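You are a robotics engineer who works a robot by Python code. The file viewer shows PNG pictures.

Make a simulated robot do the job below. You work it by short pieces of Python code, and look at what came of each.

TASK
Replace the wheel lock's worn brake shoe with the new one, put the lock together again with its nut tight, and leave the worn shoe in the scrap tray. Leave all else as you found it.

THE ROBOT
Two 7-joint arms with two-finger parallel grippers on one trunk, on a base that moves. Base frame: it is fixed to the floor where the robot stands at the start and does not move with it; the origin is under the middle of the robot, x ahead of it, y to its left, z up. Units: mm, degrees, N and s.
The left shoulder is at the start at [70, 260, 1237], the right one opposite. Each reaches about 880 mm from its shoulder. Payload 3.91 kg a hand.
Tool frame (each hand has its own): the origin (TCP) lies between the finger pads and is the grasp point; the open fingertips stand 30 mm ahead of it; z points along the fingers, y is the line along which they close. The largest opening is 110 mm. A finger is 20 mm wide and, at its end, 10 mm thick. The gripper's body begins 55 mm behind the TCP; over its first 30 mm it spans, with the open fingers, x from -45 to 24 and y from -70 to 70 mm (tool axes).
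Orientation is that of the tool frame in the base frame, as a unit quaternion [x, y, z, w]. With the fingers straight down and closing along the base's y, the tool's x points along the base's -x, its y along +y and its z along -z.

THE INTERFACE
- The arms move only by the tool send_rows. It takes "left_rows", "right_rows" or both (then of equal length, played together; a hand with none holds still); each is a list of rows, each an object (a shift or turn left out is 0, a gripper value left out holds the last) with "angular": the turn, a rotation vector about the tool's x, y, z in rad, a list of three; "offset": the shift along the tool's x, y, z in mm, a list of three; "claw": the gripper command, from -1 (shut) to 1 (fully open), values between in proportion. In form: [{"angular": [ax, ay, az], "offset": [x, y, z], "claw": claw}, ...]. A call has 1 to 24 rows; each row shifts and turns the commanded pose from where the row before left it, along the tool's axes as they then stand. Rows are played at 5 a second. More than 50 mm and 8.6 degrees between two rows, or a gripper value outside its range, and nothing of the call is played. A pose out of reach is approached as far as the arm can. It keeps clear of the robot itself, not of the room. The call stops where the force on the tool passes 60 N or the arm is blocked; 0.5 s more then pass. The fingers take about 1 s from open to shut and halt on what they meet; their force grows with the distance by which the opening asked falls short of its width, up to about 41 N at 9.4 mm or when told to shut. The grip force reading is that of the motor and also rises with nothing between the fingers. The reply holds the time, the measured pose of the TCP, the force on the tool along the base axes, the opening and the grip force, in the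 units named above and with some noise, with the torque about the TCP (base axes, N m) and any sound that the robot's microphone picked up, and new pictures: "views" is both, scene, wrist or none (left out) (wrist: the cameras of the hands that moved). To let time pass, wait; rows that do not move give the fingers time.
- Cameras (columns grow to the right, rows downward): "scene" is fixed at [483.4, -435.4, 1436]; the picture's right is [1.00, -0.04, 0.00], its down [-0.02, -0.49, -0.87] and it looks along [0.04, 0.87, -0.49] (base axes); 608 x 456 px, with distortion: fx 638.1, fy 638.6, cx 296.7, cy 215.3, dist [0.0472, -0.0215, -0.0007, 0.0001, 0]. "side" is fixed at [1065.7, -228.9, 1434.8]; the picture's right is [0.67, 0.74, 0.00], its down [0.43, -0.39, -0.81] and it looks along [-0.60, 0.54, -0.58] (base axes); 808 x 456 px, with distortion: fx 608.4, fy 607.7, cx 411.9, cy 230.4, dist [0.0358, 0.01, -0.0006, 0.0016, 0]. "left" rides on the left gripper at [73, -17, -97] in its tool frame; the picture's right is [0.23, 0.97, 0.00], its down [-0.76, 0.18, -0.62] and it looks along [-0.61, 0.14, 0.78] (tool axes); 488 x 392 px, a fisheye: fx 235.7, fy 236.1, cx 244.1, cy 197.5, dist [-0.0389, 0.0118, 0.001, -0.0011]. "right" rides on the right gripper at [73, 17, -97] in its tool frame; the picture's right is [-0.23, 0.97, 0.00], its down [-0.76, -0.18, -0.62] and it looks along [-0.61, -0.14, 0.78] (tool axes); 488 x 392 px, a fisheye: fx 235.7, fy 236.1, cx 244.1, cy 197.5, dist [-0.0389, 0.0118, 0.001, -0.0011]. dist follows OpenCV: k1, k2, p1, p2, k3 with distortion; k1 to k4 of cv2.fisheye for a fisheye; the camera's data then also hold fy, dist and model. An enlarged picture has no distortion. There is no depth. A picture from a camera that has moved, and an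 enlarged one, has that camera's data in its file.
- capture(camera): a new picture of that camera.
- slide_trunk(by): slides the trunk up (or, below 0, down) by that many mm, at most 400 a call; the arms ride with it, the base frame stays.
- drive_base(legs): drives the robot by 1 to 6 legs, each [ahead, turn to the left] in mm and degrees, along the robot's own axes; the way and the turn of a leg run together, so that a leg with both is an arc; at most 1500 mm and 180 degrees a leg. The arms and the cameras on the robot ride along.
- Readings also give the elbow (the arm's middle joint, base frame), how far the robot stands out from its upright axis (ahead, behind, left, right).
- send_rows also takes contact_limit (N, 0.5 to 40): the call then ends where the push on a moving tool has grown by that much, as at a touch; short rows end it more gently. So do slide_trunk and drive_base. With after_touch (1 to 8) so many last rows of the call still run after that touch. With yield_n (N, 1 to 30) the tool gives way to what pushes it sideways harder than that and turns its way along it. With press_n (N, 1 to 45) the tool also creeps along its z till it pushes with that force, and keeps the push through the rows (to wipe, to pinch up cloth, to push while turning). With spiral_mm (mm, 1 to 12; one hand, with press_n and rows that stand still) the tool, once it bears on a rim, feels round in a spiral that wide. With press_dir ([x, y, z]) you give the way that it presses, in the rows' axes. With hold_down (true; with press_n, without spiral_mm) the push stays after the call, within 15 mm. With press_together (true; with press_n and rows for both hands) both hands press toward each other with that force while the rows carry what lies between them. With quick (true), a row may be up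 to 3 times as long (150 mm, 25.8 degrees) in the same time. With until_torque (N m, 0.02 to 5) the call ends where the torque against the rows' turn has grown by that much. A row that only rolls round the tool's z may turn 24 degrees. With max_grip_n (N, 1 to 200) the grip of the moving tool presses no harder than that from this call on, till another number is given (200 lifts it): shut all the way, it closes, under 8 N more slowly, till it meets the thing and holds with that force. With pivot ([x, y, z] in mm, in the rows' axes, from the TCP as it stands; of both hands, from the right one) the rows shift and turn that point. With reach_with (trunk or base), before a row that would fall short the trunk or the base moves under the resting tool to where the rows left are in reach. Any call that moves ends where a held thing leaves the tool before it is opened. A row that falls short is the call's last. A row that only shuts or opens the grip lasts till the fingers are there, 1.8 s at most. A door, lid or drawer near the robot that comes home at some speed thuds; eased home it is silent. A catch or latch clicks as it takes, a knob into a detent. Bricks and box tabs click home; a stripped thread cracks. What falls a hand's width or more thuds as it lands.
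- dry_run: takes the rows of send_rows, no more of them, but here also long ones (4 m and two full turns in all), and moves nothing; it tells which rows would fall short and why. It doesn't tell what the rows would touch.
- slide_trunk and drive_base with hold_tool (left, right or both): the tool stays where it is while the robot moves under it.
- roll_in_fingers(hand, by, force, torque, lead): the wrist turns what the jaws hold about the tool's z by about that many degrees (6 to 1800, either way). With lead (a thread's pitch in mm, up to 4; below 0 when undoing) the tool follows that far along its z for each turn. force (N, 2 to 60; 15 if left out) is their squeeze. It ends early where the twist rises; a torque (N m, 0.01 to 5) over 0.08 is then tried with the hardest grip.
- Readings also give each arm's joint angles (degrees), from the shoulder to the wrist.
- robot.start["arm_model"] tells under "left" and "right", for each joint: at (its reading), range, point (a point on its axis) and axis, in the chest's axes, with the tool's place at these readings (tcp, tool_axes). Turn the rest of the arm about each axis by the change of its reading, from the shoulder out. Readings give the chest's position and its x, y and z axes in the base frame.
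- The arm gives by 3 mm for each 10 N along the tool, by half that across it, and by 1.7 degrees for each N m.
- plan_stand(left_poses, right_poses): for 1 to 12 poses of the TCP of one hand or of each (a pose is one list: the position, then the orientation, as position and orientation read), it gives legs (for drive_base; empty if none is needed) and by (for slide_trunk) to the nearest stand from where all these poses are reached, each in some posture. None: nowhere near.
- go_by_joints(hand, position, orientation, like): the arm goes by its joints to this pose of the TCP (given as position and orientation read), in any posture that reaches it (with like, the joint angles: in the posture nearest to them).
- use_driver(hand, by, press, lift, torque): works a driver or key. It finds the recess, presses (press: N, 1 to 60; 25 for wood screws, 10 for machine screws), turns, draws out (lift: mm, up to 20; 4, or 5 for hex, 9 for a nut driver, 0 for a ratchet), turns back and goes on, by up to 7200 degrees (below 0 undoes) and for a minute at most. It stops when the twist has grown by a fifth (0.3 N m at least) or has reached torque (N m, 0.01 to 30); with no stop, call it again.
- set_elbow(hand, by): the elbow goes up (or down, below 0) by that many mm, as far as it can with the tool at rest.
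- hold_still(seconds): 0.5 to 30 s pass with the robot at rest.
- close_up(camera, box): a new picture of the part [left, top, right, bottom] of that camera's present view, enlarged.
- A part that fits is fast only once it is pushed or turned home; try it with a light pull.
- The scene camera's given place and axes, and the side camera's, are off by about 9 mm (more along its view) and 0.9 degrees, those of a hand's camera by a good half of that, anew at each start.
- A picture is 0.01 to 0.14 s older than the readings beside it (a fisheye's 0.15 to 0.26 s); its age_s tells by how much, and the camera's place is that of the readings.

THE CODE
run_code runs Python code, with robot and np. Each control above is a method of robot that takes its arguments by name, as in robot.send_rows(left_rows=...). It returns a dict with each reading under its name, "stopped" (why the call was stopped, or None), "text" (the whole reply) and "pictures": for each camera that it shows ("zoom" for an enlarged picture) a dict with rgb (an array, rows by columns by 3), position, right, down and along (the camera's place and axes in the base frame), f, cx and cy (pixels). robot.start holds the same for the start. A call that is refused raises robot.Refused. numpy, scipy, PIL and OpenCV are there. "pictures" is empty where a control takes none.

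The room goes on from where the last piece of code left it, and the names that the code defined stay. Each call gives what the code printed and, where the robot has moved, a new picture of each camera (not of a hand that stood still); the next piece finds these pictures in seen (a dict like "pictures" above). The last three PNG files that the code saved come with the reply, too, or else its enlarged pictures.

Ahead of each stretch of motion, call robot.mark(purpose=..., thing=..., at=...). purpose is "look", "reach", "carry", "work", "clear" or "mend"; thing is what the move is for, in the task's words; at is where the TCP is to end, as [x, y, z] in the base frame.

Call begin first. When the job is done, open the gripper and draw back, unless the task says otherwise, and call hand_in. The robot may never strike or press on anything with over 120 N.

Request:
begin()

```text
The code runs in /workdir/runs/start0.
clock: 0.0
left_position: [492.8, 396.1, 1083.9]
left_orientation: [-0.001, 1.0, 0.0, -0.001]
left_wrist_force: [-0.2, -0.1, -0.5]
left_ft_torque: [-0.01, 0.0, 0.05]
left_gripper_width: 110.2
left_grasp_force: 0.1
left_joint angles: [121.8, 50.7, -116.8, 105.1, -83.6, 18.5, 140.7]
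left_elbow: [301.2, 535.1, 1363.6]
right_position: [315.4, -33.9, 1148.9]
right_orientation: [0.001, 1.0, 0.0, 0.0]
right_wrist_force: [0.2, 0.7, 0.4]
right_ft_torque: [0.03, 0.0, 0.04]
right_gripper_width: 109.8
right_grasp_force: 0.1
right_joint angles: [118.7, 5.0, -78.7, 130.5, -80.2, 30.2, -139.0]
right_elbow: [401.4, -263.2, 1425.3]
trunk travel left (down, up): [-747.0, 193.0]
robot x, y, heading: [-0.5, 0.3, -0.2]
stands out: [547.0, 284.0, 616.0, 340.0]
chest position: [0.3, 0.2, 1237.0]
chest axes: [[1.0, 0.0, -0.0002], [0.0, 1.0, -0.0002], [0.0002, 0.0002, 1.0]]
at 0 s; pictures: scene, right, left, side
```

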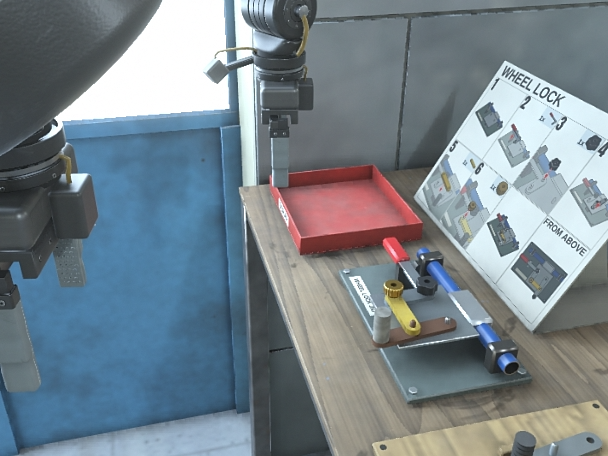

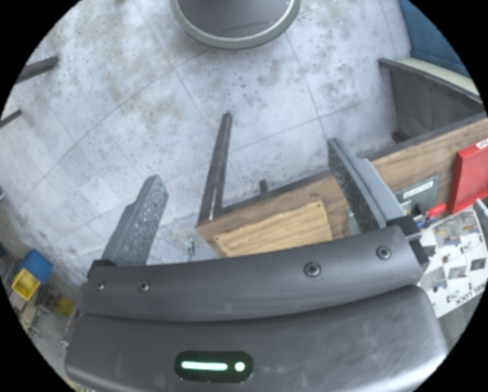

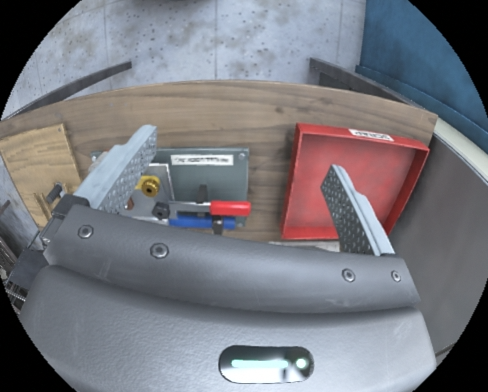

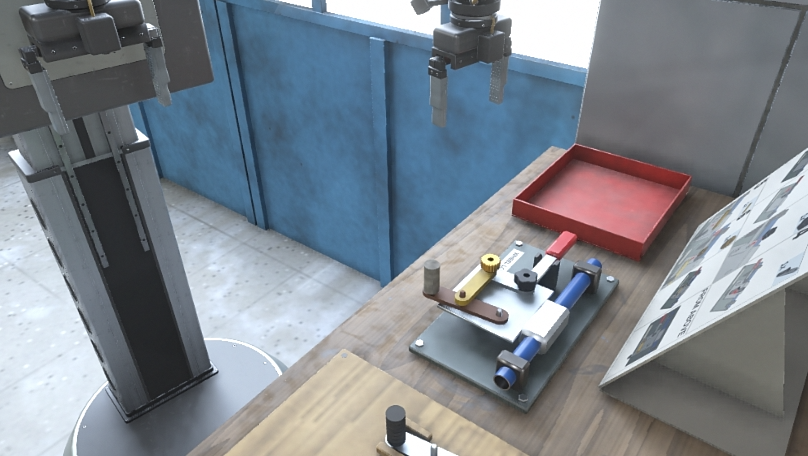

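```python
from PIL import Image
def sv(p,name):
    Image.fromarray(p['rgb']).save(name)
r=robot.close_up(camera='scene',box=[410,50,608,200]); sv(r['pictures']['zoom'],'a.png'); print(r['pictures']['zoom']['rgb'].shape)
r=robot.close_up(camera='scene',box=[410,130,608,330]); sv(r['pictures']['zoom'],'b.png')
r=robot.close_up(camera='scene',box=[330,225,550,410]); sv(r['pictures']['zoom'],'c.png')
print(r['text'])
print({k:(v if k!='rgb' else 0) for k,v in r['pictures']['zoom'].items()})
print(robot.start.keys())
```

```text
(454, 608, 3)
2.47 times; it has an f, cx and cy of its own
{'position': array([ 483.4, -435.4, 1436. ]), 'right': array([ 0.9992, -0.041 ,  0.    ]), 'down': array([-0.0201, -0.4911, -0.8709]), 'along': array([ 0.0357,  0.8701, -0.4915]), 'f': 1574.7, 'cx': -47.5, 'cy': -24.0, 'age_s': 0.111, 'rgb': 0}
dict_keys(['stopped', 'text', 'clock', 'left_position', 'left_orientation', 'left_wrist_force', 'left_ft_torque', 'left_gripper_width', 'left_grasp_force', 'left_joint angles', 'left_elbow', 'right_position', 'right_orientation', 'right_wrist_force', 'right_ft_torque', 'right_gripper_width', 'right_grasp_force', 'right_joint angles', 'right_elbow', 'trunk travel left (down, up)', 'robot x, y, heading', 'stands out', 'chest position', 'chest axes', 'pictures', 'arm_model'])
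at 0 s; pictures: a.png, b.png, c.png
```

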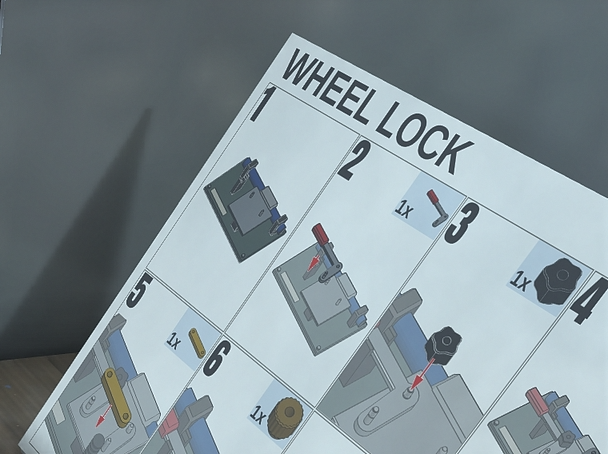

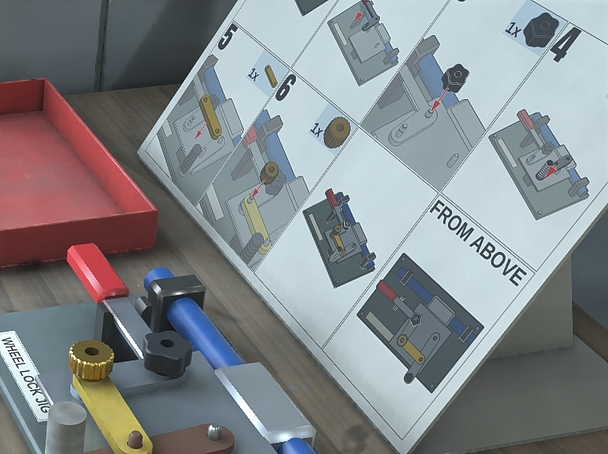

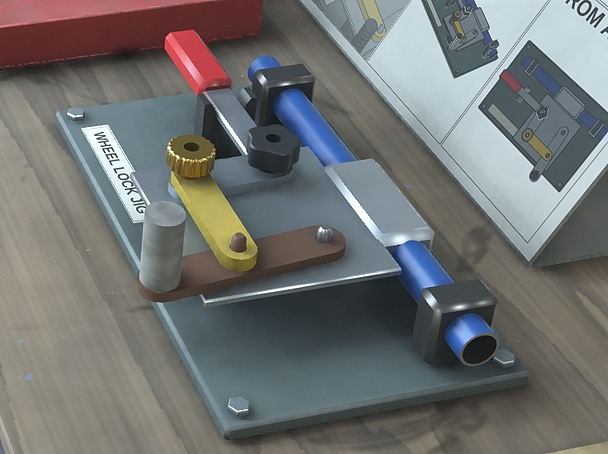

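```python
r=robot.close_up(camera='side',box=[400,230,580,350]); sv(r['pictures']['zoom'],'a.png'); zs1=r['pictures']['zoom']
r=robot.close_up(camera='side',box=[300,340,520,456]); sv(r['pictures']['zoom'],'b.png'); zs2=r['pictures']['zoom']
r=robot.close_up(camera='scene',box=[468,351,608,456]); sv(r['pictures']['zoom'],'c.png'); zc2=r['pictures']['zoom']
```

```text
at 0 s; pictures: a.png, b.png, c.png
```

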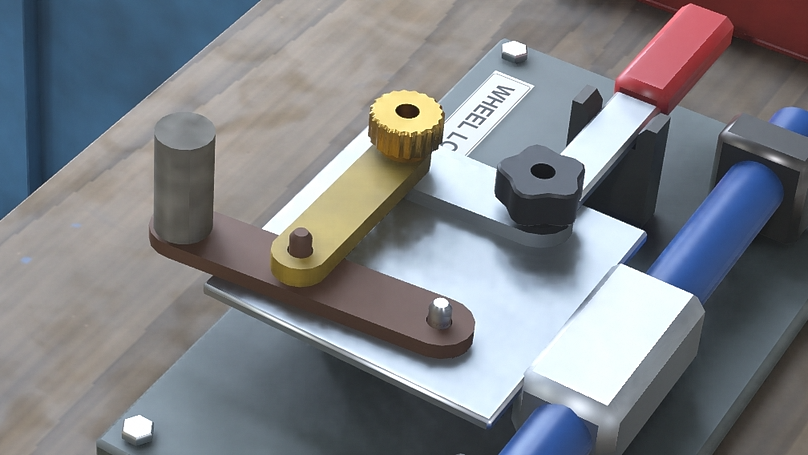

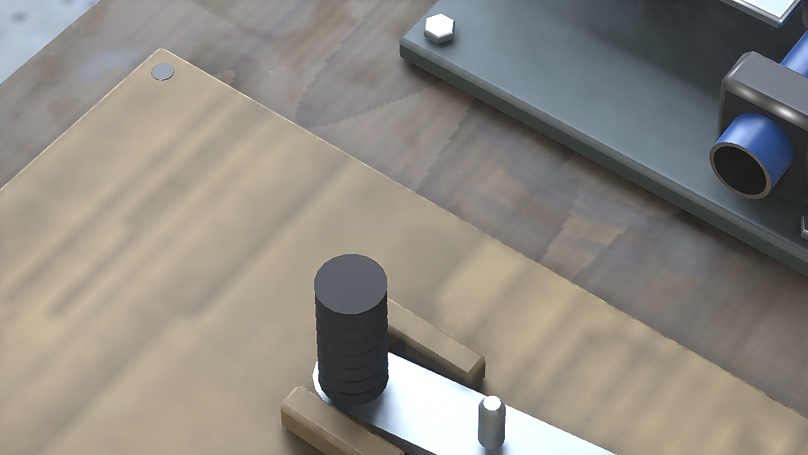

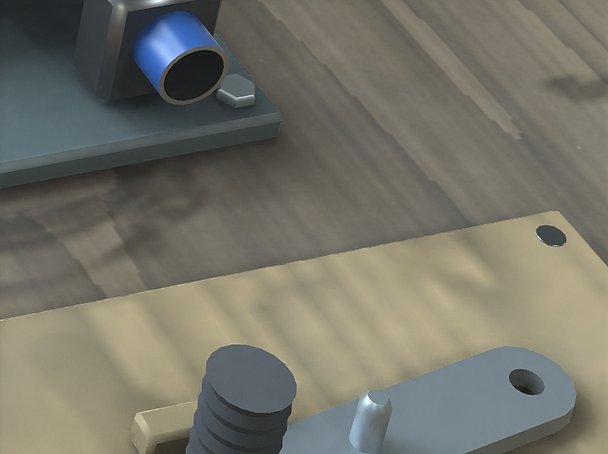

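```python
r=robot.close_up(camera='scene',box=[415,135,525,245]); sv(r['pictures']['zoom'],'a.png')
r=robot.close_up(camera='scene',box=[478,205,588,305]); sv(r['pictures']['zoom'],'b.png')
r=robot.close_up(camera='scene',box=[508,135,608,235]); sv(r['pictures']['zoom'],'c.png')
```

```text
at 0 s; pictures: a.png, b.png, c.png
```

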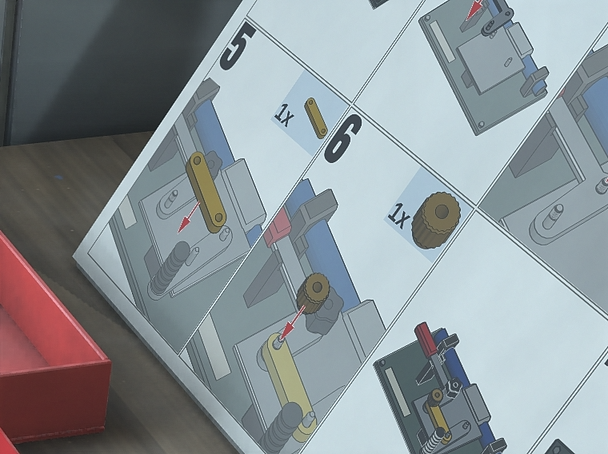

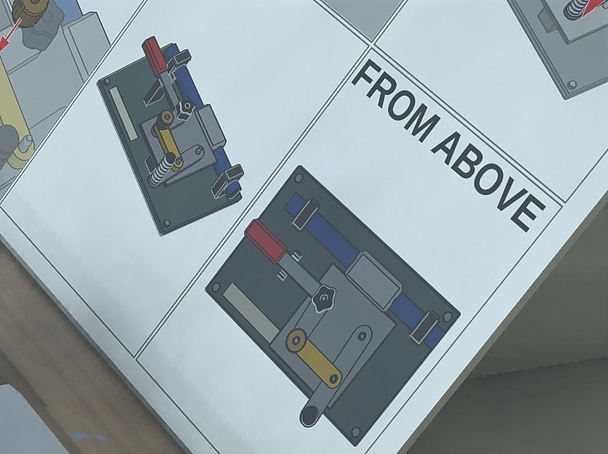

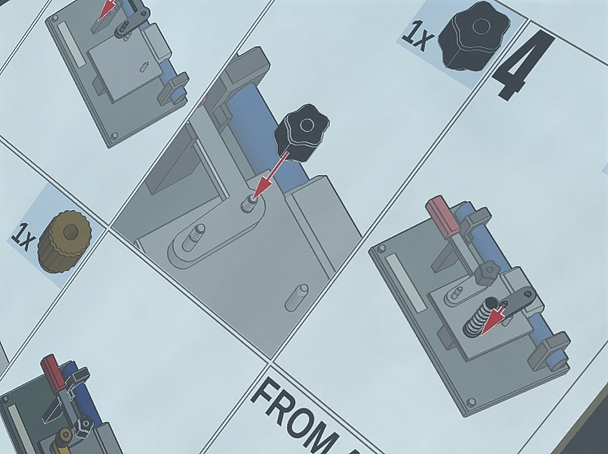

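```python
import cv2
from scipy.spatial.transform import Rotation as Rot
np.set_printoptions(precision=2,suppress=True)
def ray(p,u,v):
    if p.get('dist') is not None:
        K=np.array([[p['f'],0,p['cx']],[0,p.get('fy',p['f']),p['cy']],[0,0,1.]])
        pt=np.array([[[u,v]]],float)
        if 'fish' in str(p.get('model')): x,y=cv2.fisheye.undistortPoints(pt,K,np.array(p['dist'],float)).ravel()
        else: x,y=cv2.undistortPoints(pt,K,np.array(p['dist'],float)).ravel()
    else:
        x=(u-p['cx'])/p['f']; y=(v-p['cy'])/p.get('fy',p['f'])
    d=x*np.array(p['right'])+y*np.array(p['down'])+np.array(p['along'])
    return np.array(p['position'],float),d/np.linalg.norm(d)
def proj(p,X):
    X=np.atleast_2d(np.array(X,float))-np.array(p['position'])
    c=np.stack([X@np.array(p['right']),X@np.array(p['down']),X@np.array(p['along'])],1)
    K=np.array([[p['f'],0,p['cx']],[0,p.get('fy',p['f']),p['cy']],[0,0,1.]])
    if p.get('dist') is not None:
        if 'fish' in str(p.get('model')): return cv2.fisheye.projectPoints(c[:,None,:],np.zeros(3),np.zeros(3),K,np.array(p['dist'],float))[0].reshape(-1,2)
        return cv2.projectPoints(c,np.zeros(3),np.zeros(3),K,np.array(p['dist'],float))[0].reshape(-1,2)
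    return (c/c[:,2:])@K.T[:,:2]
def tri(*rays):
    A=np.zeros((3,3));b=np.zeros(3)
    for o,d in rays:
        M=np.eye(3)-np.outer(d,d);A+=M;b+=M@o
    X=np.linalg.solve(A,b)
    return X,[round(float(np.linalg.norm(np.cross(X-o,d))),2) for o,d in rays]
def atz(r,z):
    o,d=r; return o+d*(z-o[2])/d[2]
def zoom(cam,box,name=None):
    p=robot.close_up(camera=cam,box=[int(round(b)) for b in box])['pictures']['zoom']
    if name: sv(p,name)
    return p
zc1=zoom('scene',[362,270,472,352],'a.png')
zs3=zoom('side',[415,248,550,330],'b.png')
zl1=zoom('left',[90,140,260,250],'c.png')
for k,p in robot.start['pictures'].items(): print(k,{a:b for a,b in p.items() if a!='rgb'})
print(robot.start['arm_model'])
```

```text
scene {'position': array([ 483.4, -435.4, 1436. ]), 'right': array([ 1.  , -0.04,  0.  ]), 'down': array([-0.02, -0.49, -0.87]), 'along': array([ 0.04,  0.87, -0.49]), 'f': 638.1, 'cx': 296.7, 'cy': 215.3, 'fy': 638.6, 'dist': array([ 0.05, -0.02, -0.  ,  0.  ,  0.  ]), 'model': 'radial', 'age_s': 0.111}
right {'position': array([ 242. ,  -16.9, 1246.8]), 'right': array([0.23, 0.97, 0.  ]), 'down': array([ 0.76, -0.18,  0.62]), 'along': array([ 0.61, -0.14, -0.78]), 'f': 235.7, 'cx': 244.1, 'cy': 197.5, 'fy': 236.1, 'dist': array([-0.04,  0.01,  0.  , -0.  ]), 'model': 'fisheye', 'age_s': 0.208}
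left {'position': array([ 419. ,  379.2, 1181.2]), 'right': array([-0.23,  0.97, -0.  ]), 'down': array([0.76, 0.18, 0.62]), 'along': array([ 0.61,  0.14, -0.78]), 'f': 235.7, 'cx': 244.1, 'cy': 197.5, 'fy': 236.1, 'dist': array([-0.04,  0.01,  0.  , -0.  ]), 'model': 'fisheye', 'age_s': 0.22}
side {'position': array([1065.7, -228.9, 1434.8]), 'right': array([0.67, 0.74, 0.  ]), 'down': array([ 0.43, -0.39, -0.81]), 'along': array([-0.6 ,  0.54, -0.58]), 'f': 608.4, 'cx': 411.9, 'cy': 230.4, 'fy': 607.7, 'dist': array([ 0.04,  0.01, -0.  ,  0.  ,  0.  ]), 'model': 'radial', 'age_s': 0.093}
{'left': {'at': [121.8, 50.73, -116.8, 105.05, -83.65, 18.53, 140.72], 'range': [[-66.0, 170.0], [-23.0, 147.0], [-147.0, 147.0], [2.0, 144.0], [-84.0, 84.0], [-115.0, 115.0], [-172.0, 172.0]], 'point': [[69.8, 187.6, 0.1], [69.8, 259.9, 0.1], [130.9, 347.8, 38.0], [298.9, 535.3, 125.8], [474.1, 380.7, 111.3], [493.2, 396.3, 37.8], [493.1, 396.2, -17.2]], 'axis': [[0.0, -1.0, -0.0002], [-0.527, -0.0002, 0.8498], [-0.538, -0.7741, -0.3338], [0.1739, 0.2855, -0.9425], [-0.7337, -0.6008, -0.3174], [-0.6336, 0.7737, 0.0001], [0.0005, 0.0002, 1.0]], 'slides': [False, False, False, False, False, False, False], 'tcp': [493.1, 396.2, -152.2], 'tool_axes': [[-1.0, -0.0005, 0.0005], [-0.0005, 1.0, -0.0002], [-0.0005, -0.0002, -1.0]]}, 'right': {'at': [118.71, 5.05, -78.67, 130.45, -80.16, 30.16, -138.98], 'range': [[-66.0, 170.0], [-23.0, 147.0], [-147.0, 147.0], [2.0, 144.0], [-84.0, 84.0], [-115.0, 115.0], [-172.0, 172.0]], 'point': [[69.8, -188.0, 0.1], [69.8, -260.4, 0.0], [169.0, -270.4, 54.4], [399.8, -263.4, 187.8], [285.2, -60.1, 169.1], [314.6, -34.5, 102.1], [314.6, -34.5, 47.1]], 'axis': [[0.0, -1.0, -0.0002], [0.4805, 0.0002, -0.877], [0.8736, -0.0881, 0.4787], [-0.4863, -0.1959, 0.8515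], [0.6525, 0.5667, 0.5031], [-0.6557, 0.7551, -0.0001], [0.0006, 0.0004, -1.0]], 'slides': [False, False, False, False, False, False, False], 'tcp': [314.7, -34.5, -87.9], 'tool_axes': [[-1.0, 0.0009, -0.0006], [0.0009, 1.0, 0.0004], [0.0006, 0.0004, -1.0]]}}
at 0 s; pictures: a.png, b.png, c.png
```

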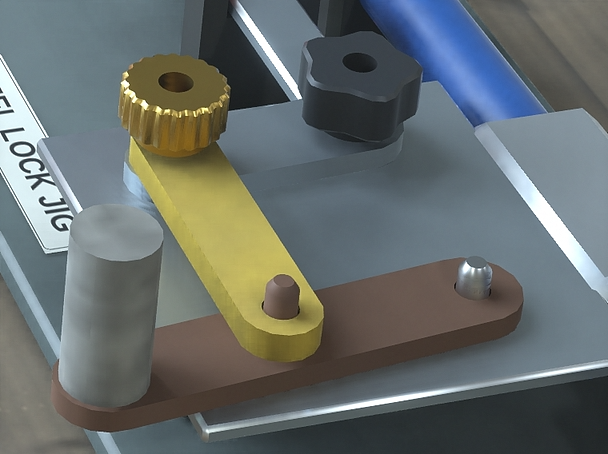

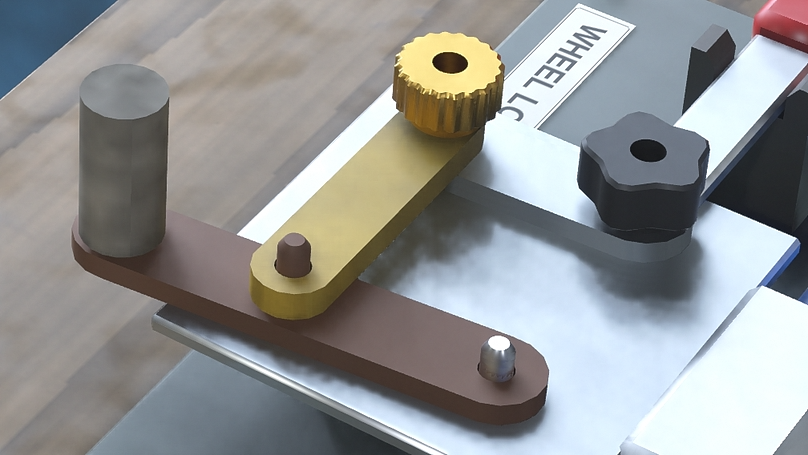

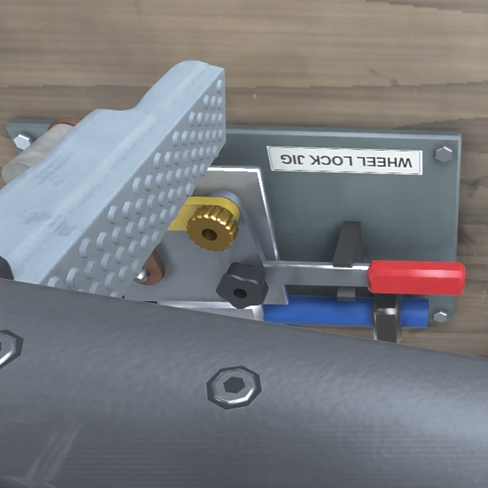

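```python
pts={'nut':((176,81),(449,62),(209,235)),
'knob':((359,62),(647,150),(241,293)),
'shoepin':((282,280),(294,240),None),
'pivot':((476,262),(499,342),(141,276)),
'pad':((117,230),(124,90),None)}
for k,(a,b,c) in pts.items():
    print(k,tri(ray(zc1,*a),ray(zs3,*b)), tri(ray(zc1,*a),ray(zs3,*b),ray(zl1,*c)) if c else '')
print('newpad',tri(ray(zc2,251,379),ray(zs2,351,283)))
print('newpin',tri(ray(zc2,377,397),ray(zs2,492,402)))
S=robot.start['pictures']
for n,a,b in [('bolt1',(412.5,389),(419,342)),('bolt2',(346,271),(519,243)),('board',(383,447),(344,353)),('tray',(372,165),(575,144))]:
    print(n,tri(ray(S['scene'],*a),ray(S['side'],*b)))
zr=zoom('right',[200,180,360,280],'a.png')
zl2=zoom('left',[0,115,120,255],'b.png')
zc3=zoom('scene',[360,360,608,456],'c.png')
```

```text
nut (array([648.82, 291.54, 913.04]), [1.92, 1.92]) (array([648.46, 287.19, 915.31]), [1.18, 3.98, 3.09])
knob (array([699.47, 307.34, 906.7 ]), [2.32, 2.32]) (array([699.04, 303.56, 908.54]), [1.55, 3.93, 2.65])
shoepin (array([662.74, 222.58, 904.18]), [1.86, 1.86]) 
pivot (array([713.78, 238.1 , 896.34]), [2.49, 2.49]) (array([712.3 , 234.84, 897.26]), [1.62, 4.7, 4.36])
pad (array([619.25, 207.85, 931.75]), [1.7, 1.7]) 
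newpad (array([744.98,  34.95, 895.09]), [2.57, 2.57])
newpin (array([788.17,  51.19, 868.25]), [2.66, 2.66])
bolt1 (array([653.09, 154.51, 850.06]), [1.57, 1.57])
bolt2 (array([598.56, 422.59, 847.49]), [1.88, 1.88])
board (array([601.84,  69.75, 847.91]), [2.66, 2.66])
tray (array([ 637.65,  471.04, 1018.4 ]), [6.01, 6.01])
at 0 s; pictures: a.png, b.png, c.png
```

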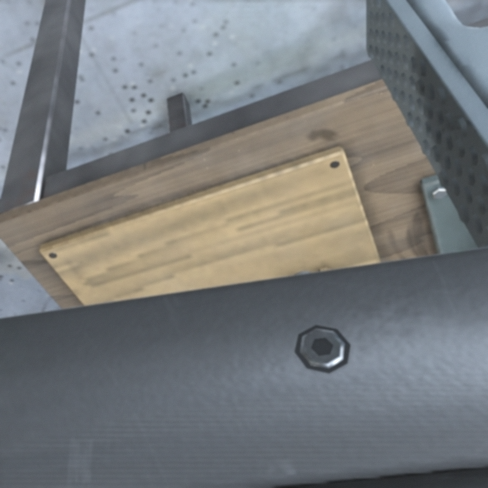

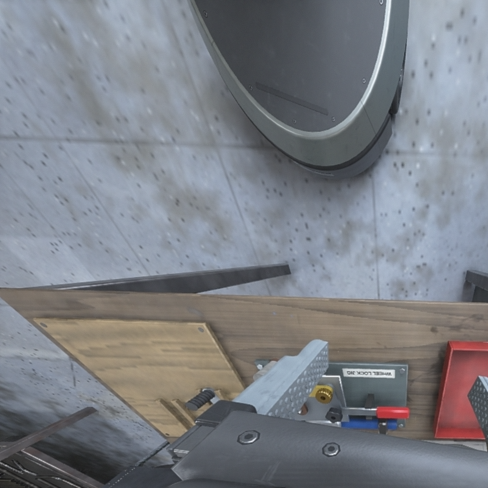

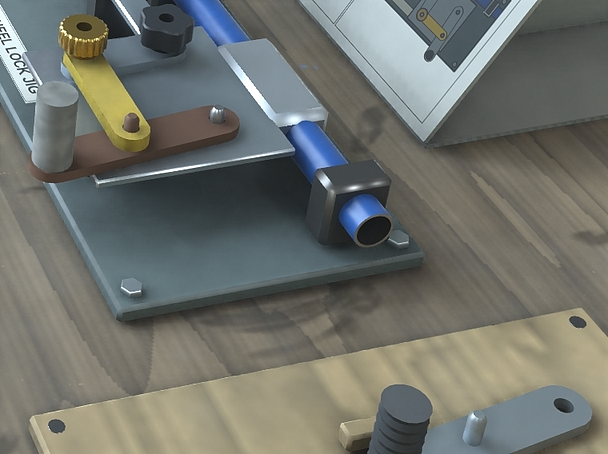

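```python
for n,a,b in [('trayFL',(270,177),(575,144)),('trayFR',(373,164),(691,176)),('trayNL',(301,236),(513,199)),('trayNR',(422,223),(644,242)),('tablecorner',(240,187),(553,146)),('sheetNear',(532,331),(600,386)),('boardFR',(594,404),None)]:
    if b: print(n,tri(ray(S['scene'],*a),ray(S['side'],*b)))
for uv in [(140,178),(385,287),(250,228)]: print('wall',atz(ray(S['side'],*uv),0))
for uv in [(20,450),(235,410)]: print('wall',atz(ray(S['scene'],*uv),0))
for uv in [(190,455),(400,275)]: print('edge',atz(ray(S['side'],*uv),836))
print('sheet far',atz(ray(S['scene'],414,196),836))
print('board',[atz(ray(zr,*uv),847) for uv in [(335,164),(53,255)]], atz(ray(zc2,551,236),847))
print('new hole',atz(ray(zc2,527,382),851))
print(zs3['f'],zc1['f'])
a=zoom('side',[350,380,485,456],'a.png'); zs4=a
b=zoom('left',[15,170,95,250],'b.png'); zl3=b
c=zoom('scene',[506,380,608,456],'c.png'); zc4=c
```

```text
trayFL (array([476.71, 735.55, 867.84]), [2.35, 2.35])
trayFR (array([693.23, 778.58, 872.16]), [1.82, 1.82])
trayNL (array([528.72, 487.54, 873.35]), [0.78, 0.78])
trayNR (array([744.83, 537.21, 870.53]), [4.23, 4.23])
tablecorner (array([413.97, 755.8 , 834.03]), [0.48, 0.48])
sheetNear (array([849.64, 274.15, 840.38]), [3.44, 3.44])
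wall [-1563.76   464.5      0.  ]
wall [-229.65  808.18    0.  ]
wall [-878.    635.16    0.  ]
wall [-227.05  825.2     0.  ]
wall [356.83 941.53   0.  ]
edge [ 597.43 -138.63  836.  ]
edge [519.   239.02 836.  ]
sheet far [766.7  696.11 836.  ]
board [array([615.45,  73.62, 847.  ]), array([ 669.45, -187.99,  847.  ])] [870.99 120.09 847.  ]
new hole [839.05  65.79 851.  ]
3375.5 3541.7
at 0 s; pictures: a.png, b.png, c.png
```

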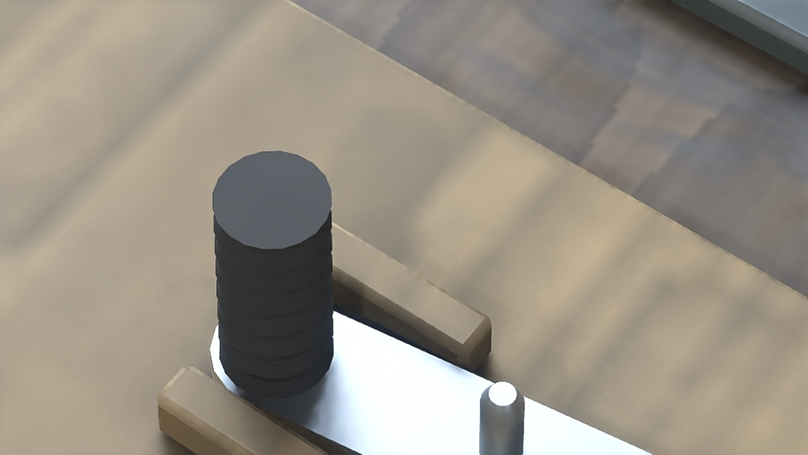

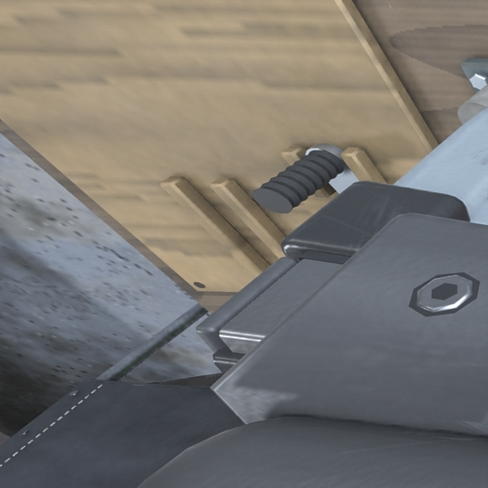

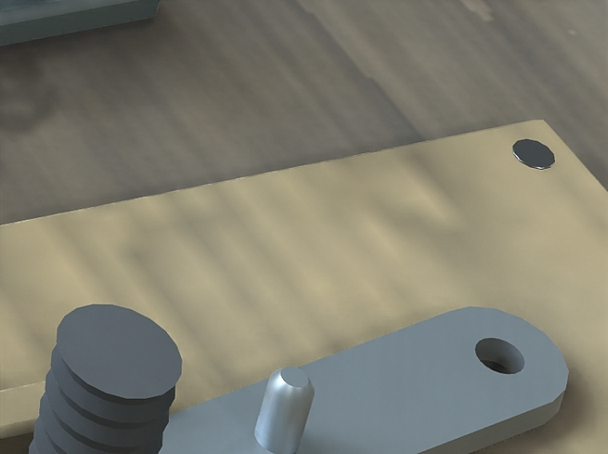

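```python
def Rdown(yaw):
    return Rot.from_euler('z',yaw,degrees=True)*Rot.from_quat([0,1,0,0])
def pose(p,yaw): return [float(x) for x in p]+[float(x) for x in Rdown(yaw).as_quat()]
LP=[pose((656,257,917),-78.6),pose((656,257,990),-78.6),pose((690,231,910),17),pose((690,231,990),17),pose((815,59,875),18),pose((815,59,980),18),pose((630,620,868),17),pose((630,620,990),17)]
RP=[pose((649,291,929),y) for y in (0,60,120)]+[pose((649,291,1000),60)]
print(robot.plan_stand(left_poses=LP))
print(robot.plan_stand(right_poses=RP))
try: print(robot.plan_stand(left_poses=LP,right_poses=RP))
except Exception as e: print(e)
AM=robot.start['arm_model']
def fk(h,q):
    m=AM[h]; R=np.eye(3); t=np.zeros(3); P=[]
    for i in range(7):
        p=np.array(m['point'][i]); a=np.array(m['axis'][i]); a=a/np.linalg.norm(a)
        P.append(R@p+t)
        Ri=Rot.from_rotvec(a*np.radians(q[i]-m['at'][i])).as_matrix()
        t=t+R@(p-Ri@p); R=R@Ri
    return R@np.array(m['tcp'])+t, R@np.array(m['tool_axes']).T, np.array(P)
from scipy.optimize import least_squares
def ik(h,p,Rm,base,zc,q0=None):
    Rb=Rot.from_euler('z',base[2],degrees=True).as_matrix(); o=np.array([base[0],base[1],zc])
    pl=Rb.T@(np.array(p)-o); Rl=Rb.T@Rm
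    rg=np.array(AM[h]['range']); q0=np.array(AM[h]['at'] if q0 is None else q0,float)
    q0=np.clip(q0,rg[:,0]+.5,rg[:,1]-.5)
    def f(q):
        t,R,_=fk(h,q)
        return np.r_[t-pl,200*Rot.from_matrix(R@Rl.T).as_rotvec(),0.01*(q-q0)]
    s=least_squares(f,q0,bounds=(rg[:,0],rg[:,1]))
    return s.x,np.linalg.norm(s.fun[:6]),Rb@fk(h,s.x)[2][3]+o
for base,zc in [((240,130,-5),1200),((260,140,0),1180),((230,110,-3),1150)]:
    print(base,zc)
    for h,PP in (('left',LP),('right',RP)):
        for P in PP:
            q,e,el=ik(h,P[:3],Rot.from_quat(P[3:]).as_matrix(),base,zc)
            print(' ',h,P[:3],q.round(),round(e,1),el.round())
```

```text
{'stopped': None, 'text': 'legs: [[0.0, -18.4], [237.2, 0.0], [0.0, 18.4]]\nby: 0.0', 'legs': [[0.0, -18.4], [237.2, 0.0], [0.0, 18.4]], 'by': 0.0, 'pictures': {}}
{'stopped': None, 'text': 'legs: [[0.0, 33.7], [270.4, 0.0], [0.0, -33.7]]\nby: 0.0', 'legs': [[0.0, 33.7], [270.4, 0.0], [0.0, -33.7]], 'by': 0.0, 'pictures': {}}
{'stopped': None, 'text': 'legs: None\nby: None', 'legs': None, 'by': None, 'pictures': {}}
(240, 130, -5) 1200
  left [656.0, 257.0, 917.0] [ 102.   23. -112.  128.  -70.   -1.  119.] 0.0 [ 695.  473. 1264.]
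  left [656.0, 257.0, 990.0] [ 112.   25. -107.  131.  -71.   10.  121.] 0.0 [ 677.  483. 1324.]
  left [690.0, 231.0, 910.0] [ 84.  27. -89. 102. -84.   5. 172.] 77.6 [ 693.  497. 1166.]
  left [690.0, 231.0, 990.0] [101.  24. -98. 100. -84.  22. 172.] 86.5 [ 695.  475. 1264.]
  left [815.0, 59.0, 875.0] [ 85. -10. -95.  49. -84.  -1. 172.] 0.2 [ 688.  254. 1167.]
  left [815.0, 59.0, 980.0] [ 101.  -13. -107.   48.  -84.   23.  172.] 13.3 [ 677.  236. 1259.]
  left [630.0, 620.0, 868.0] [ 110.   81. -128.  117.  -72.   -6.  145.] 0.0 [ 447.  745. 1209.]
  left [630.0, 620.0, 990.0] [ 147.   77. -147.  121.  -84.    9.  151.] 11.7 [ 442.  739. 1272.]
  right [649.0, 291.0, 929.0] [  93.  -23.  -95.   79.  -78.    3. -172.] 28.0 [ 637.   11. 1218.]
  right [649.0, 291.0, 929.0] [ 125.  -23. -123.  105.  -27.   10. -172.] 138.2 [ 586.   11. 1382.]
  right [649.0, 291.0, 929.0] [ 108.  -23. -109.  144.  -84.  -48. -172.] 275.2 [ 624.   11. 1295.]
  right [649.0, 291.0, 1000.0] [ 138.  -23. -128.  101.  -10.   27. -172.] 119.3 [ 543.   13. 1438.]
(260, 140, 0) 1180
  left [656.0, 257.0, 917.0] [ 104.   16. -109.  127.  -70.    2.  121.] 0.0 [ 693.  475. 1262.]
  left [656.0, 257.0, 990.0] [ 114.   18. -104.  129.  -71.   14.  122.] 0.0 [ 671.  486. 1322.]
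  left [690.0, 231.0, 910.0] [ 89.  18. -92.  98. -84.  10. 172.] 82.0 [ 699.  488. 1172.]
  left [690.0, 231.0, 990.0] [105.  14. -99.  96. -84.  27. 172.] 87.8 [ 693.  461. 1272.]
  left [815.0, 59.0, 875.0] [ 89. -19. -99.  45. -83.   5. 172.] 0.0 [ 678.  248. 1167.]
  left [815.0, 59.0, 980.0] [ 104.  -22. -108.   44.  -84.   27.  172.] 8.6 [ 663.  233. 1252.]
  left [630.0, 620.0, 868.0] [ 110.   74. -126.  120.  -73.   -4.  151.] 0.0 [ 455.  758. 1206.]
  left [630.0, 620.0, 990.0] [ 141.   72. -137.  124.  -84.   13.  154.] 0.0 [ 434.  753. 1272.]
  right [649.0, 291.0, 929.0] [  97.  -23.  -94.   81.  -84.    7. -166.] 0.4 [ 664.   56. 1216.]
  right [649.0, 291.0, 929.0] [ 130.  -23. -124.  109.  -27.   12. -172.] 105.5 [ 600.   51. 1384.]
  right [649.0, 291.0, 929.0] [ 110.  -23. -107.  144.  -84.  -42. -172.] 241.2 [ 650.   55. 1286.]
  right [649.0, 291.0, 1000.0] [ 143.  -23. -129.  104.   -9.   29. -172.] 88.8 [ 550.   49. 1438.]
(230, 110, -3) 1150
  left [656.0, 257.0, 917.0] [ 109.   25. -109.  127.  -71.    7.  115.] 0.0 [ 659.  482. 1255.]
  left [656.0, 257.0, 990.0] [ 118.   26. -105.  128.  -73.   18.  115.] 0.0 [ 635.  490. 1310.]
  left [690.0, 231.0, 910.0] [ 95.  25. -95. 100. -84.  15. 172.] 72.1 [ 674.  479. 1180.]
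  left [690.0, 231.0, 990.0] [ 111.   21. -103.   99.  -84.   29.  172.] 73.8 [ 661.  457. 1273.]
  left [815.0, 59.0, 875.0] [ 93. -11. -99.  50. -84.   8. 172.] 0.3 [ 674.  247. 1161.]
  left [815.0, 59.0, 980.0] [ 107.  -13. -109.   50.  -84.   28.  172.] 5.2 [ 655.  233. 1248.]
  left [630.0, 620.0, 868.0] [ 116.   79. -124.  114.  -80.    1.  143.] 0.0 [ 426.  728. 1176.]
  left [630.0, 620.0, 990.0] [ 150.   70. -147.  115.  -84.   16.  146.] 16.8 [ 425.  711. 1261.]
  right [649.0, 291.0, 929.0] [ 101.  -23.  -94.   76.  -77.   10. -172.] 30.4 [ 626.    5. 1210.]
  right [649.0, 291.0, 929.0] [ 133.  -23. -129.   98.  -11.   25. -172.] 125.1 [ 556.    2. 1367.]
  right [649.0, 291.0, 929.0] [ 114.  -23. -104.  144.  -84.  -44. -172.] 273.0 [ 605.    5. 1282.]
  right [649.0, 291.0, 1000.0] [ 141.  -23. -134.   92.    3.   40. -172.] 104.5 [ 524.    3. 1402.]
at 0 s; pictures: scene, side
```

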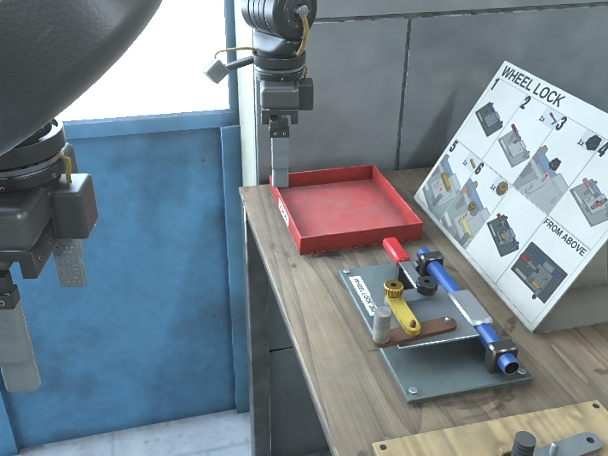

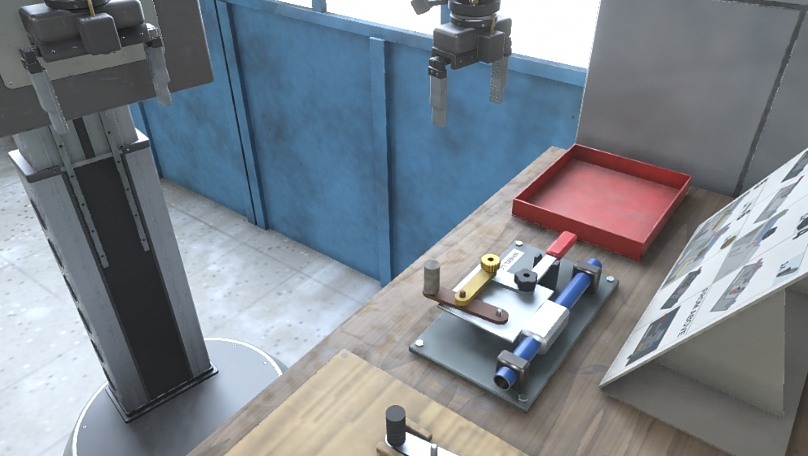

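```python
LP=[pose((656,257,917),-78.6),pose((656,257,980),-78.6),pose((690,231,910),-163),pose((690,231,980),-163),pose((815,59,875),-162),pose((815,59,950),-162),pose((630,600,868),-163),pose((630,600,980),-163)]
RP=[pose((649,291,929),y) for y in (-40,-100,-160)]+[pose((649,291,990),-90)]
print(robot.plan_stand(left_poses=LP,right_poses=RP)['text'])
def ikm(h,p,Rm,base,zc,q0):
    Rb=Rot.from_euler('z',base[2],degrees=True).as_matrix(); o=np.array([base[0],base[1],zc])
    pl=Rb.T@(np.array(p)-o); Rl=Rb.T@Rm
    rg=np.array(AM[h]['range']); q0=np.array(q0,float)
    def f(q):
        t,R,_=fk(h,q); m=np.minimum(q-rg[:,0],rg[:,1]-q)
        return np.r_[t-pl,200*Rot.from_matrix(R@Rl.T).as_rotvec(),0.002*(q-q0),0.05*np.maximum(0,25-m)]
    s=least_squares(f,q0,bounds=(rg[:,0],rg[:,1]),max_nfev=40)
    q=s.x
    return q,np.linalg.norm(s.fun[:6]),Rb@fk(h,q)[2][3]+o,np.minimum(q-rg[:,0],rg[:,1]-q).min()
Q0={'left':[100,25,-100,100,-65,5,60],'right':[100,0,-95,90,-65,5,-60]}
for base,zc in [((230,110,0),1237),((230,140,0),1237),((250,140,0),1237),((250,130,8),1237),((230,110,8),1237),((250,130,8),1180),((220,100,12),1237)]:
    print(base,zc)
    for h,PP in (('left',LP),('right',RP)):
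        out=[ikm(h,P[:3],Rot.from_quat(P[3:]).as_matrix(),base,zc,Q0[h]) for P in PP]
        print('  ',h,[(round(o[1],1),round(o[3])) for o in out])
        print('     ',out[4 if h=='left' else 1][0].round(),out[4 if h=='left' else 1][2].round())
```

```text
legs: [[0.0, 26.6], [335.4, 0.0], [0.0, -26.6]]
by: -100.0
(230, 110, 0) 1237
   left [(np.float64(0.0), 24), (np.float64(0.0), 20), (np.float64(0.0), 25), (np.float64(0.0), 25), (np.float64(0.0), 3), (np.float64(0.0), 5), (np.float64(0.0), 20), (np.float64(0.0), 7)]
      [  90.  -20. -125.   44.  -63.   24.   -2.] [ 648.  219. 1218.]
   right [(np.float64(19.3), 0), (np.float64(19.2), 0), (np.float64(19.2), 0), (np.float64(18.1), 0)]
      [ 85. -23. -92.  70. -84.  -5. -78.] [ 634.   26. 1205.]
(230, 140, 0) 1237
   left [(np.float64(0.0), 25), (np.float64(0.0), 23), (np.float64(0.0), 25), (np.float64(0.0), 25), (np.float64(7.1), 0), (np.float64(2.0), 0), (np.float64(0.0), 21), (np.float64(0.0), 9)]
      [  89.  -23. -126.   40.  -63.   25.   -2.] [ 638.  229. 1213.]
   right [(np.float64(1.5), 0), (np.float64(1.5), 0), (np.float64(1.5), 0), (np.float64(0.4), 0)]
      [ 88. -23. -96.  71. -84.  -0. -76.] [ 636.   56. 1220.]
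(250, 140, 0) 1237
   left [(np.float64(0.0), 22), (np.float64(0.0), 19), (np.float64(0.0), 25), (np.float64(0.0), 25), (np.float64(0.0), 0), (np.float64(0.0), 2), (np.float64(0.0), 20), (np.float64(0.0), 7)]
      [  90.  -23. -125.   45.  -64.   24.    1.] [ 658.  229. 1218.]
   right [(np.float64(1.4), 0), (np.float64(1.4), 0), (np.float64(1.4), 0), (np.float64(0.4), 0)]
      [ 88. -23. -96.  76. -84.  -1. -71.] [ 656.   56. 1220.]
(250, 130, 8) 1237
   left [(np.float64(0.0), 25), (np.float64(0.0), 25), (np.float64(0.0), 25), (np.float64(0.0), 25), (np.float64(27.2), 0), (np.float64(23.2), 0), (np.float64(0.0), 22), (np.float64(0.0), 14)]
      [ 81. -23. -98.  40. -75.  -3. -17.] [ 636.  269. 1180.]
   right [(np.float64(0.0), 5), (np.float64(0.0), 5), (np.float64(0.0), 5), (np.float64(0.0), 6)]
      [ 101.  -18. -114.   88.  -63.   11.  -55.] [ 677.   75. 1291.]
(230, 110, 8) 1237
   left [(np.float64(0.0), 25), (np.float64(0.0), 25), (np.float64(0.0), 25), (np.float64(0.0), 25), (np.float64(26.5), 0), (np.float64(21.9), 0), (np.float64(0.0), 22), (np.float64(0.0), 14)]
      [  84.  -23. -108.   39.  -70.    8.  -15.] [ 618.  250. 1194.]
   right [(np.float64(0.0), 2), (np.float64(0.0), 2), (np.float64(0.0), 2), (np.float64(0.0), 3)]
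      [ 100.  -21. -115.   80.  -63.   15.  -60.] [ 649.   70. 1287.]
(250, 130, 8) 1180
   left [(np.float64(0.0), 25), (np.float64(0.0), 25), (np.float64(0.0), 25), (np.float64(0.0), 25), (np.float64(23.9), 0), (np.float64(22.2), 0), (np.float64(0.0), 18), (np.float64(0.0), 11)]
      [  90.  -23. -102.   46.  -76.    8.  -10.] [ 641.  270. 1173.]
   right [(np.float64(0.0), 5), (np.float64(0.0), 5), (np.float64(0.0), 5), (np.float64(0.0), 7)]
      [ 109.  -18. -111.   91.  -62.   18.  -52.] [ 668.   69. 1286.]
(220, 100, 12) 1237
   left [(np.float64(0.0), 25), (np.float64(0.0), 25), (np.float64(0.0), 23), (np.float64(0.0), 24), (np.float64(42.8), 0), (np.float64(38.4), 0), (np.float64(0.0), 23), (np.float64(0.0), 16)]
      [ 81. -23. -99.  39. -70.  -1. -22.] [ 595.  266. 1182.]
   right [(np.float64(0.0), 5), (np.float64(0.0), 5), (np.float64(0.0), 5), (np.float64(0.0), 6)]
      [ 101.  -18. -116.   81.  -63.   15.  -59.] [ 654.   71. 1288.]
at 0 s; pictures: scene, side
```

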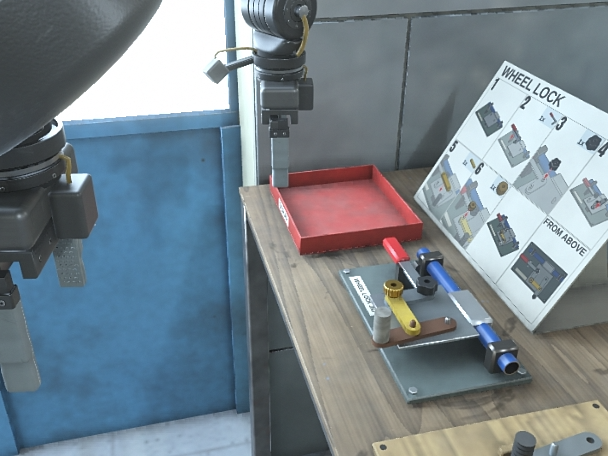

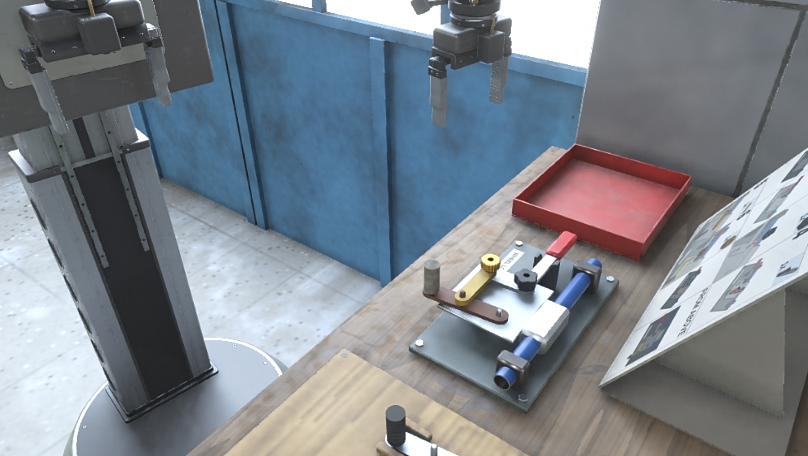

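```python
LP=[pose((649,291,929),-120),pose((656,257,917),-78.6),pose((656,257,980),-78.6),pose((677,227,910),-163),pose((802,54,875),-162),pose((802,54,950),-162),pose((630,590,868),-163),pose((630,560,980),-163),pose((640,10,875),-78.6),pose((700,62,880),-160)]
for s,th,zc in [(100,-25,1237),(120,-25,1237),(130,-28,1237),(115,-25,1170),(100,-25,1150)]:
    t=np.radians(th); base=(s*np.sin(t)/t,s*(1-np.cos(t))/t,th)
    Rb=Rot.from_euler('z',th,degrees=True)
    print(s,th,zc,np.round(base),'relbow',Rb.apply([401,-263,1425+zc-1237])+[base[0],base[1],0],'lhand',Rb.apply([493,396,1084+zc-1237])+[base[0],base[1],0])
    for P in LP:
        o=ikm('left',P[:3],Rot.from_quat(P[3:]).as_matrix(),base,zc,Q0['left'])
        print('    ',P[:3],o[0].round(),round(o[1],1),round(o[3]),o[2].round())
```

```text
100 -25 1237 [ 97. -21. -25.] relbow [ 349.14 -429.3  1425.  ] lhand [ 711.02  129.07 1084.  ]
     [649.0, 291.0, 929.0] [ 112.   78. -127.  115.  -75.   -2.   30.] 0.0 9 [ 516.  473. 1259.]
     [656.0, 257.0, 917.0] [ 108.   72. -127.  115.  -70.   -3.   77.] 0.0 14 [ 544.  446. 1264.]
     [656.0, 257.0, 980.0] [ 122.   73. -130.  118.  -78.    4.   79.] 0.0 6 [ 533.  452. 1293.]
     [677.0, 227.0, 910.0] [ 106.   66. -126.  111.  -67.   -2.   -6.] 0.0 17 [ 570.  415. 1267.]
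     [802.0, 54.0, 875.0] [  94.   32. -124.   70.  -61.   13.   -7.] 0.0 23 [ 649.  207. 1242.]
     [802.0, 54.0, 950.0] [ 104.   33. -126.   75.  -65.   18.   -4.] 0.0 19 [ 643.  215. 1298.]
     [630.0, 590.0, 868.0] [ 57.  96. -90.  71. -60.  13. -69.] 0.0 24 [ 425.  531. 1241.]
     [630.0, 560.0, 980.0] [ 18. 110. -51.  87. -59.  20. -57.] 0.0 25 [ 411.  521. 1342.]
     [640.0, 10.0, 875.0] [  97.   33. -123.  108.  -60.   -4.  109.] 0.0 24 [ 648.  212. 1259.]
     [700.0, 62.0, 880.0] [  97.   40. -123.  100.  -61.    1.   13.] 0.0 23 [ 641.  259. 1260.]
120 -25 1237 [116. -26. -25.] relbow [ 368.51 -433.6  1425.  ] lhand [ 730.39  124.78 1084.  ]
     [649.0, 291.0, 929.0] [ 113.   81. -126.  119.  -76.   -4.   32.] 0.0 8 [ 523.  479. 1253.]
     [656.0, 257.0, 917.0] [ 109.   75. -127.  119.  -72.   -4.   79.] 0.0 12 [ 553.  453. 1260.]
     [656.0, 257.0, 980.0] [ 123.   75. -130.  123.  -80.    3.   81.] 0.0 4 [ 542.  459. 1287.]
     [677.0, 227.0, 910.0] [ 106.   68. -126.  115.  -68.   -3.   -4.] 0.0 16 [ 581.  421. 1265.]
     [802.0, 54.0, 875.0] [  95.   35. -123.   77.  -61.   11.   -4.] 0.0 23 [ 667.  219. 1247.]
     [802.0, 54.0, 950.0] [ 105.   35. -126.   82.  -64.   16.   -1.] 0.0 20 [ 660.  227. 1303.]
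     [630.0, 590.0, 868.0] [ 65.  99. -98.  75. -59.  12. -69.] 0.0 25 [ 426.  534. 1244.]
     [630.0, 560.0, 980.0] [ 25. 111. -58.  90. -59.  19. -58.] 0.0 25 [ 413.  523. 1345.]
     [640.0, 10.0, 875.0] [  97.   33. -123.  113.  -61.   -6.  112.] 0.0 23 [ 667.  211. 1259.]
     [700.0, 62.0, 880.0] [  98.   41. -124.  105.  -61.   -1.   16.] 0.0 23 [ 659.  263. 1260.]
130 -28 1237 [125. -31. -28.] relbow [ 355.48 -451.61 1425.  ] lhand [ 746.09   87.06 1084.  ]
     [649.0, 291.0, 929.0] [ 113.   89. -123.  122.  -81.   -5.   31.] 0.0 3 [ 519.  481. 1235.]
     [656.0, 257.0, 917.0] [ 110.   82. -125.  122.  -75.   -6.   78.] 0.0 9 [ 552.  457. 1246.]
     [656.0, 257.0, 980.0] [ 133.   82. -136.  126.  -84.    2.   81.] 0.0 0 [ 544.  462. 1270.]
     [677.0, 227.0, 910.0] [ 107.   75. -126.  119.  -71.   -5.   -4.] 0.0 13 [ 584.  426. 1256.]
     [802.0, 54.0, 875.0] [  96.   41. -123.   83.  -61.    7.   -1.] 0.0 23 [ 683.  227. 1250.]
     [802.0, 54.0, 950.0] [ 106.   42. -126.   88.  -65.   13.    1.] 0.0 19 [ 676.  236. 1304.]
     [630.0, 590.0, 868.0] [  72.  104. -107.   75.  -58.   12.  -71.] 0.0 26 [ 431.  525. 1247.]
     [630.0, 560.0, 980.0] [ 37. 114. -71.  90. -59.  19. -60.] 0.0 25 [ 415.  513. 1346.]
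     [640.0, 10.0, 875.0] [  97.   38. -124.  118.  -61.   -8.  115.] 0.0 23 [ 685.  208. 1257.]
     [700.0, 62.0, 880.0] [  98.   47. -124.  110.  -62.   -4.   18.] 0.0 22 [ 674.  266. 1259.]
115 -25 1170 [111. -25. -25.] relbow [ 363.67 -432.52 1358.  ] lhand [ 725.55  125.85 1017.  ]
     [649.0, 291.0, 929.0] [ 135.   79. -137.  121.  -84.    5.   34.] 0.0 0 [ 512.  481. 1218.]
     [656.0, 257.0, 917.0] [ 124.   74. -130.  122.  -80.    4.   81.] 0.0 4 [ 540.  457. 1224.]
     [656.0, 257.0, 980.0] [ 141.   72. -137.  123.  -84.   13.   82.] 0.0 0 [ 529.  457. 1262.]
     [677.0, 227.0, 910.0] [ 120.   68. -130.  118.  -75.    4.   -1.] 0.0 9 [ 567.  426. 1236.]
     [802.0, 54.0, 875.0] [ 104.   35. -126.   80.  -64.   16.   -2.] 0.0 20 [ 657.  224. 1229.]
     [802.0, 54.0, 950.0] [ 113.   34. -129.   82.  -67.   22.   -1.] 0.0 17 [ 644.  226. 1282.]
     [630.0, 590.0, 868.0] [ 33. 104. -66.  80. -60.  17. -65.] 0.0 24 [ 419.  531. 1233.]
     [630.0, 560.0, 980.0] [ 16. 119. -49.  90. -59.  27. -57.] 0.0 25 [ 406.  503. 1331.]
     [640.0, 10.0, 875.0] [ 107.   34. -124.  117.  -62.    2.  116.] 0.0 22 [ 654.  218. 1251.]
     [700.0, 62.0, 880.0] [ 108.   42. -126.  108.  -64.    6.   19.] 0.0 20 [ 646.  269. 1246.]
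100 -25 1150 [ 97. -21. -25.] relbow [ 349.14 -429.3  1338.  ] lhand [711.02 129.07 997.  ]
     [649.0, 291.0, 929.0] [ 138.   77. -139.  119.  -84.    8.   33.] 0.0 0 [ 504.  476. 1215.]
     [656.0, 257.0, 917.0] [ 128.   72. -131.  119.  -80.    7.   80.] 0.0 4 [ 530.  453. 1218.]
     [656.0, 257.0, 980.0] [ 143.   69. -138.  119.  -84.   16.   80.] 0.0 0 [ 518.  451. 1260.]
     [677.0, 227.0, 910.0] [ 123.   66. -131.  115.  -76.    8.   -3.] 0.0 8 [ 555.  422. 1230.]
     [802.0, 54.0, 875.0] [ 105.   33. -127.   76.  -65.   19.   -4.] 0.0 19 [ 642.  216. 1220.]
     [802.0, 54.0, 950.0] [ 115.   32. -130.   77.  -69.   26.   -4.] 0.0 15 [ 628.  216. 1272.]
     [630.0, 590.0, 868.0] [ 29. 104. -58.  77. -65.  18. -67.] 0.2 19 [ 412.  531. 1216.]
     [630.0, 560.0, 980.0] [ 11. 120. -45.  88. -59.  31. -56.] 0.0 25 [ 403.  495. 1323.]
     [640.0, 10.0, 875.0] [ 110.   34. -125.  115.  -62.    6.  114.] 0.0 22 [ 635.  221. 1247.]
     [700.0, 62.0, 880.0] [ 111.   41. -126.  105.  -64.    9.   17.] 0.0 20 [ 629.  268. 1240.]
at 0 s; pictures: none, as the robot has not moved
```

```python
fc0=zoom('scene',[230,112,332,192],'a.png'); fs0=zoom('side',[400,52,540,132],'b.png')
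fl0=zoom('left',[60,100,420,280],'c.png')
c=robot.capture(camera='left'); print(c.keys()); print(c['text'])
robot.mark(purpose='reach',thing='nut',at=[649,291,929])
r=robot.drive_base(legs=[[95,-24]]); print(r['text'])
```

```text
dict_keys(['stopped', 'text', 'taken', 'pictures'])
taken
clock: 2.3
left_position: [706.5, 139.4, 1084.1]
left_orientation: [0.21, 0.978, -0.001, 0.0]
left_wrist_force: [0.1, 0.2, 0.4]
left_ft_torque: [-0.01, 0.01, -0.01]
left_gripper_width: 110.2
left_grasp_force: 0.1
left_joint angles: [121.7, 50.7, -116.7, 105.0, -83.7, 18.5, 140.7]
left_elbow: [583.0, 344.1, 1364.8]
right_position: [366.1, -180.0, 1149.2]
right_orientation: [0.211, 0.977, 0.0, 0.0]
right_wrist_force: [-0.3, 0.4, -0.5]
right_ft_torque: [-0.02, 0.02, -0.01]
right_gripper_width: 109.8
right_grasp_force: 0.0
right_joint angles: [118.7, 5.1, -78.7, 130.5, -80.2, 30.2, -139.0]
right_elbow: [350.7, -426.0, 1425.7]
trunk travel left (down, up): [-747.0, 193.0]
robot x, y, heading: [94.3, -24.5, -24.3]
stands out: [547.0, 284.0, 616.0, 340.0]
chest position: [93.4, -19.8, 1236.2]
chest axes: [[0.9113, -0.4118, 0.0006], [0.4118, 0.9113, -0.0005], [-0.0003, 0.0007, 1.0]]
at 2 s; pictures: scene, right, left, side, a.png, b.png, c.png
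```

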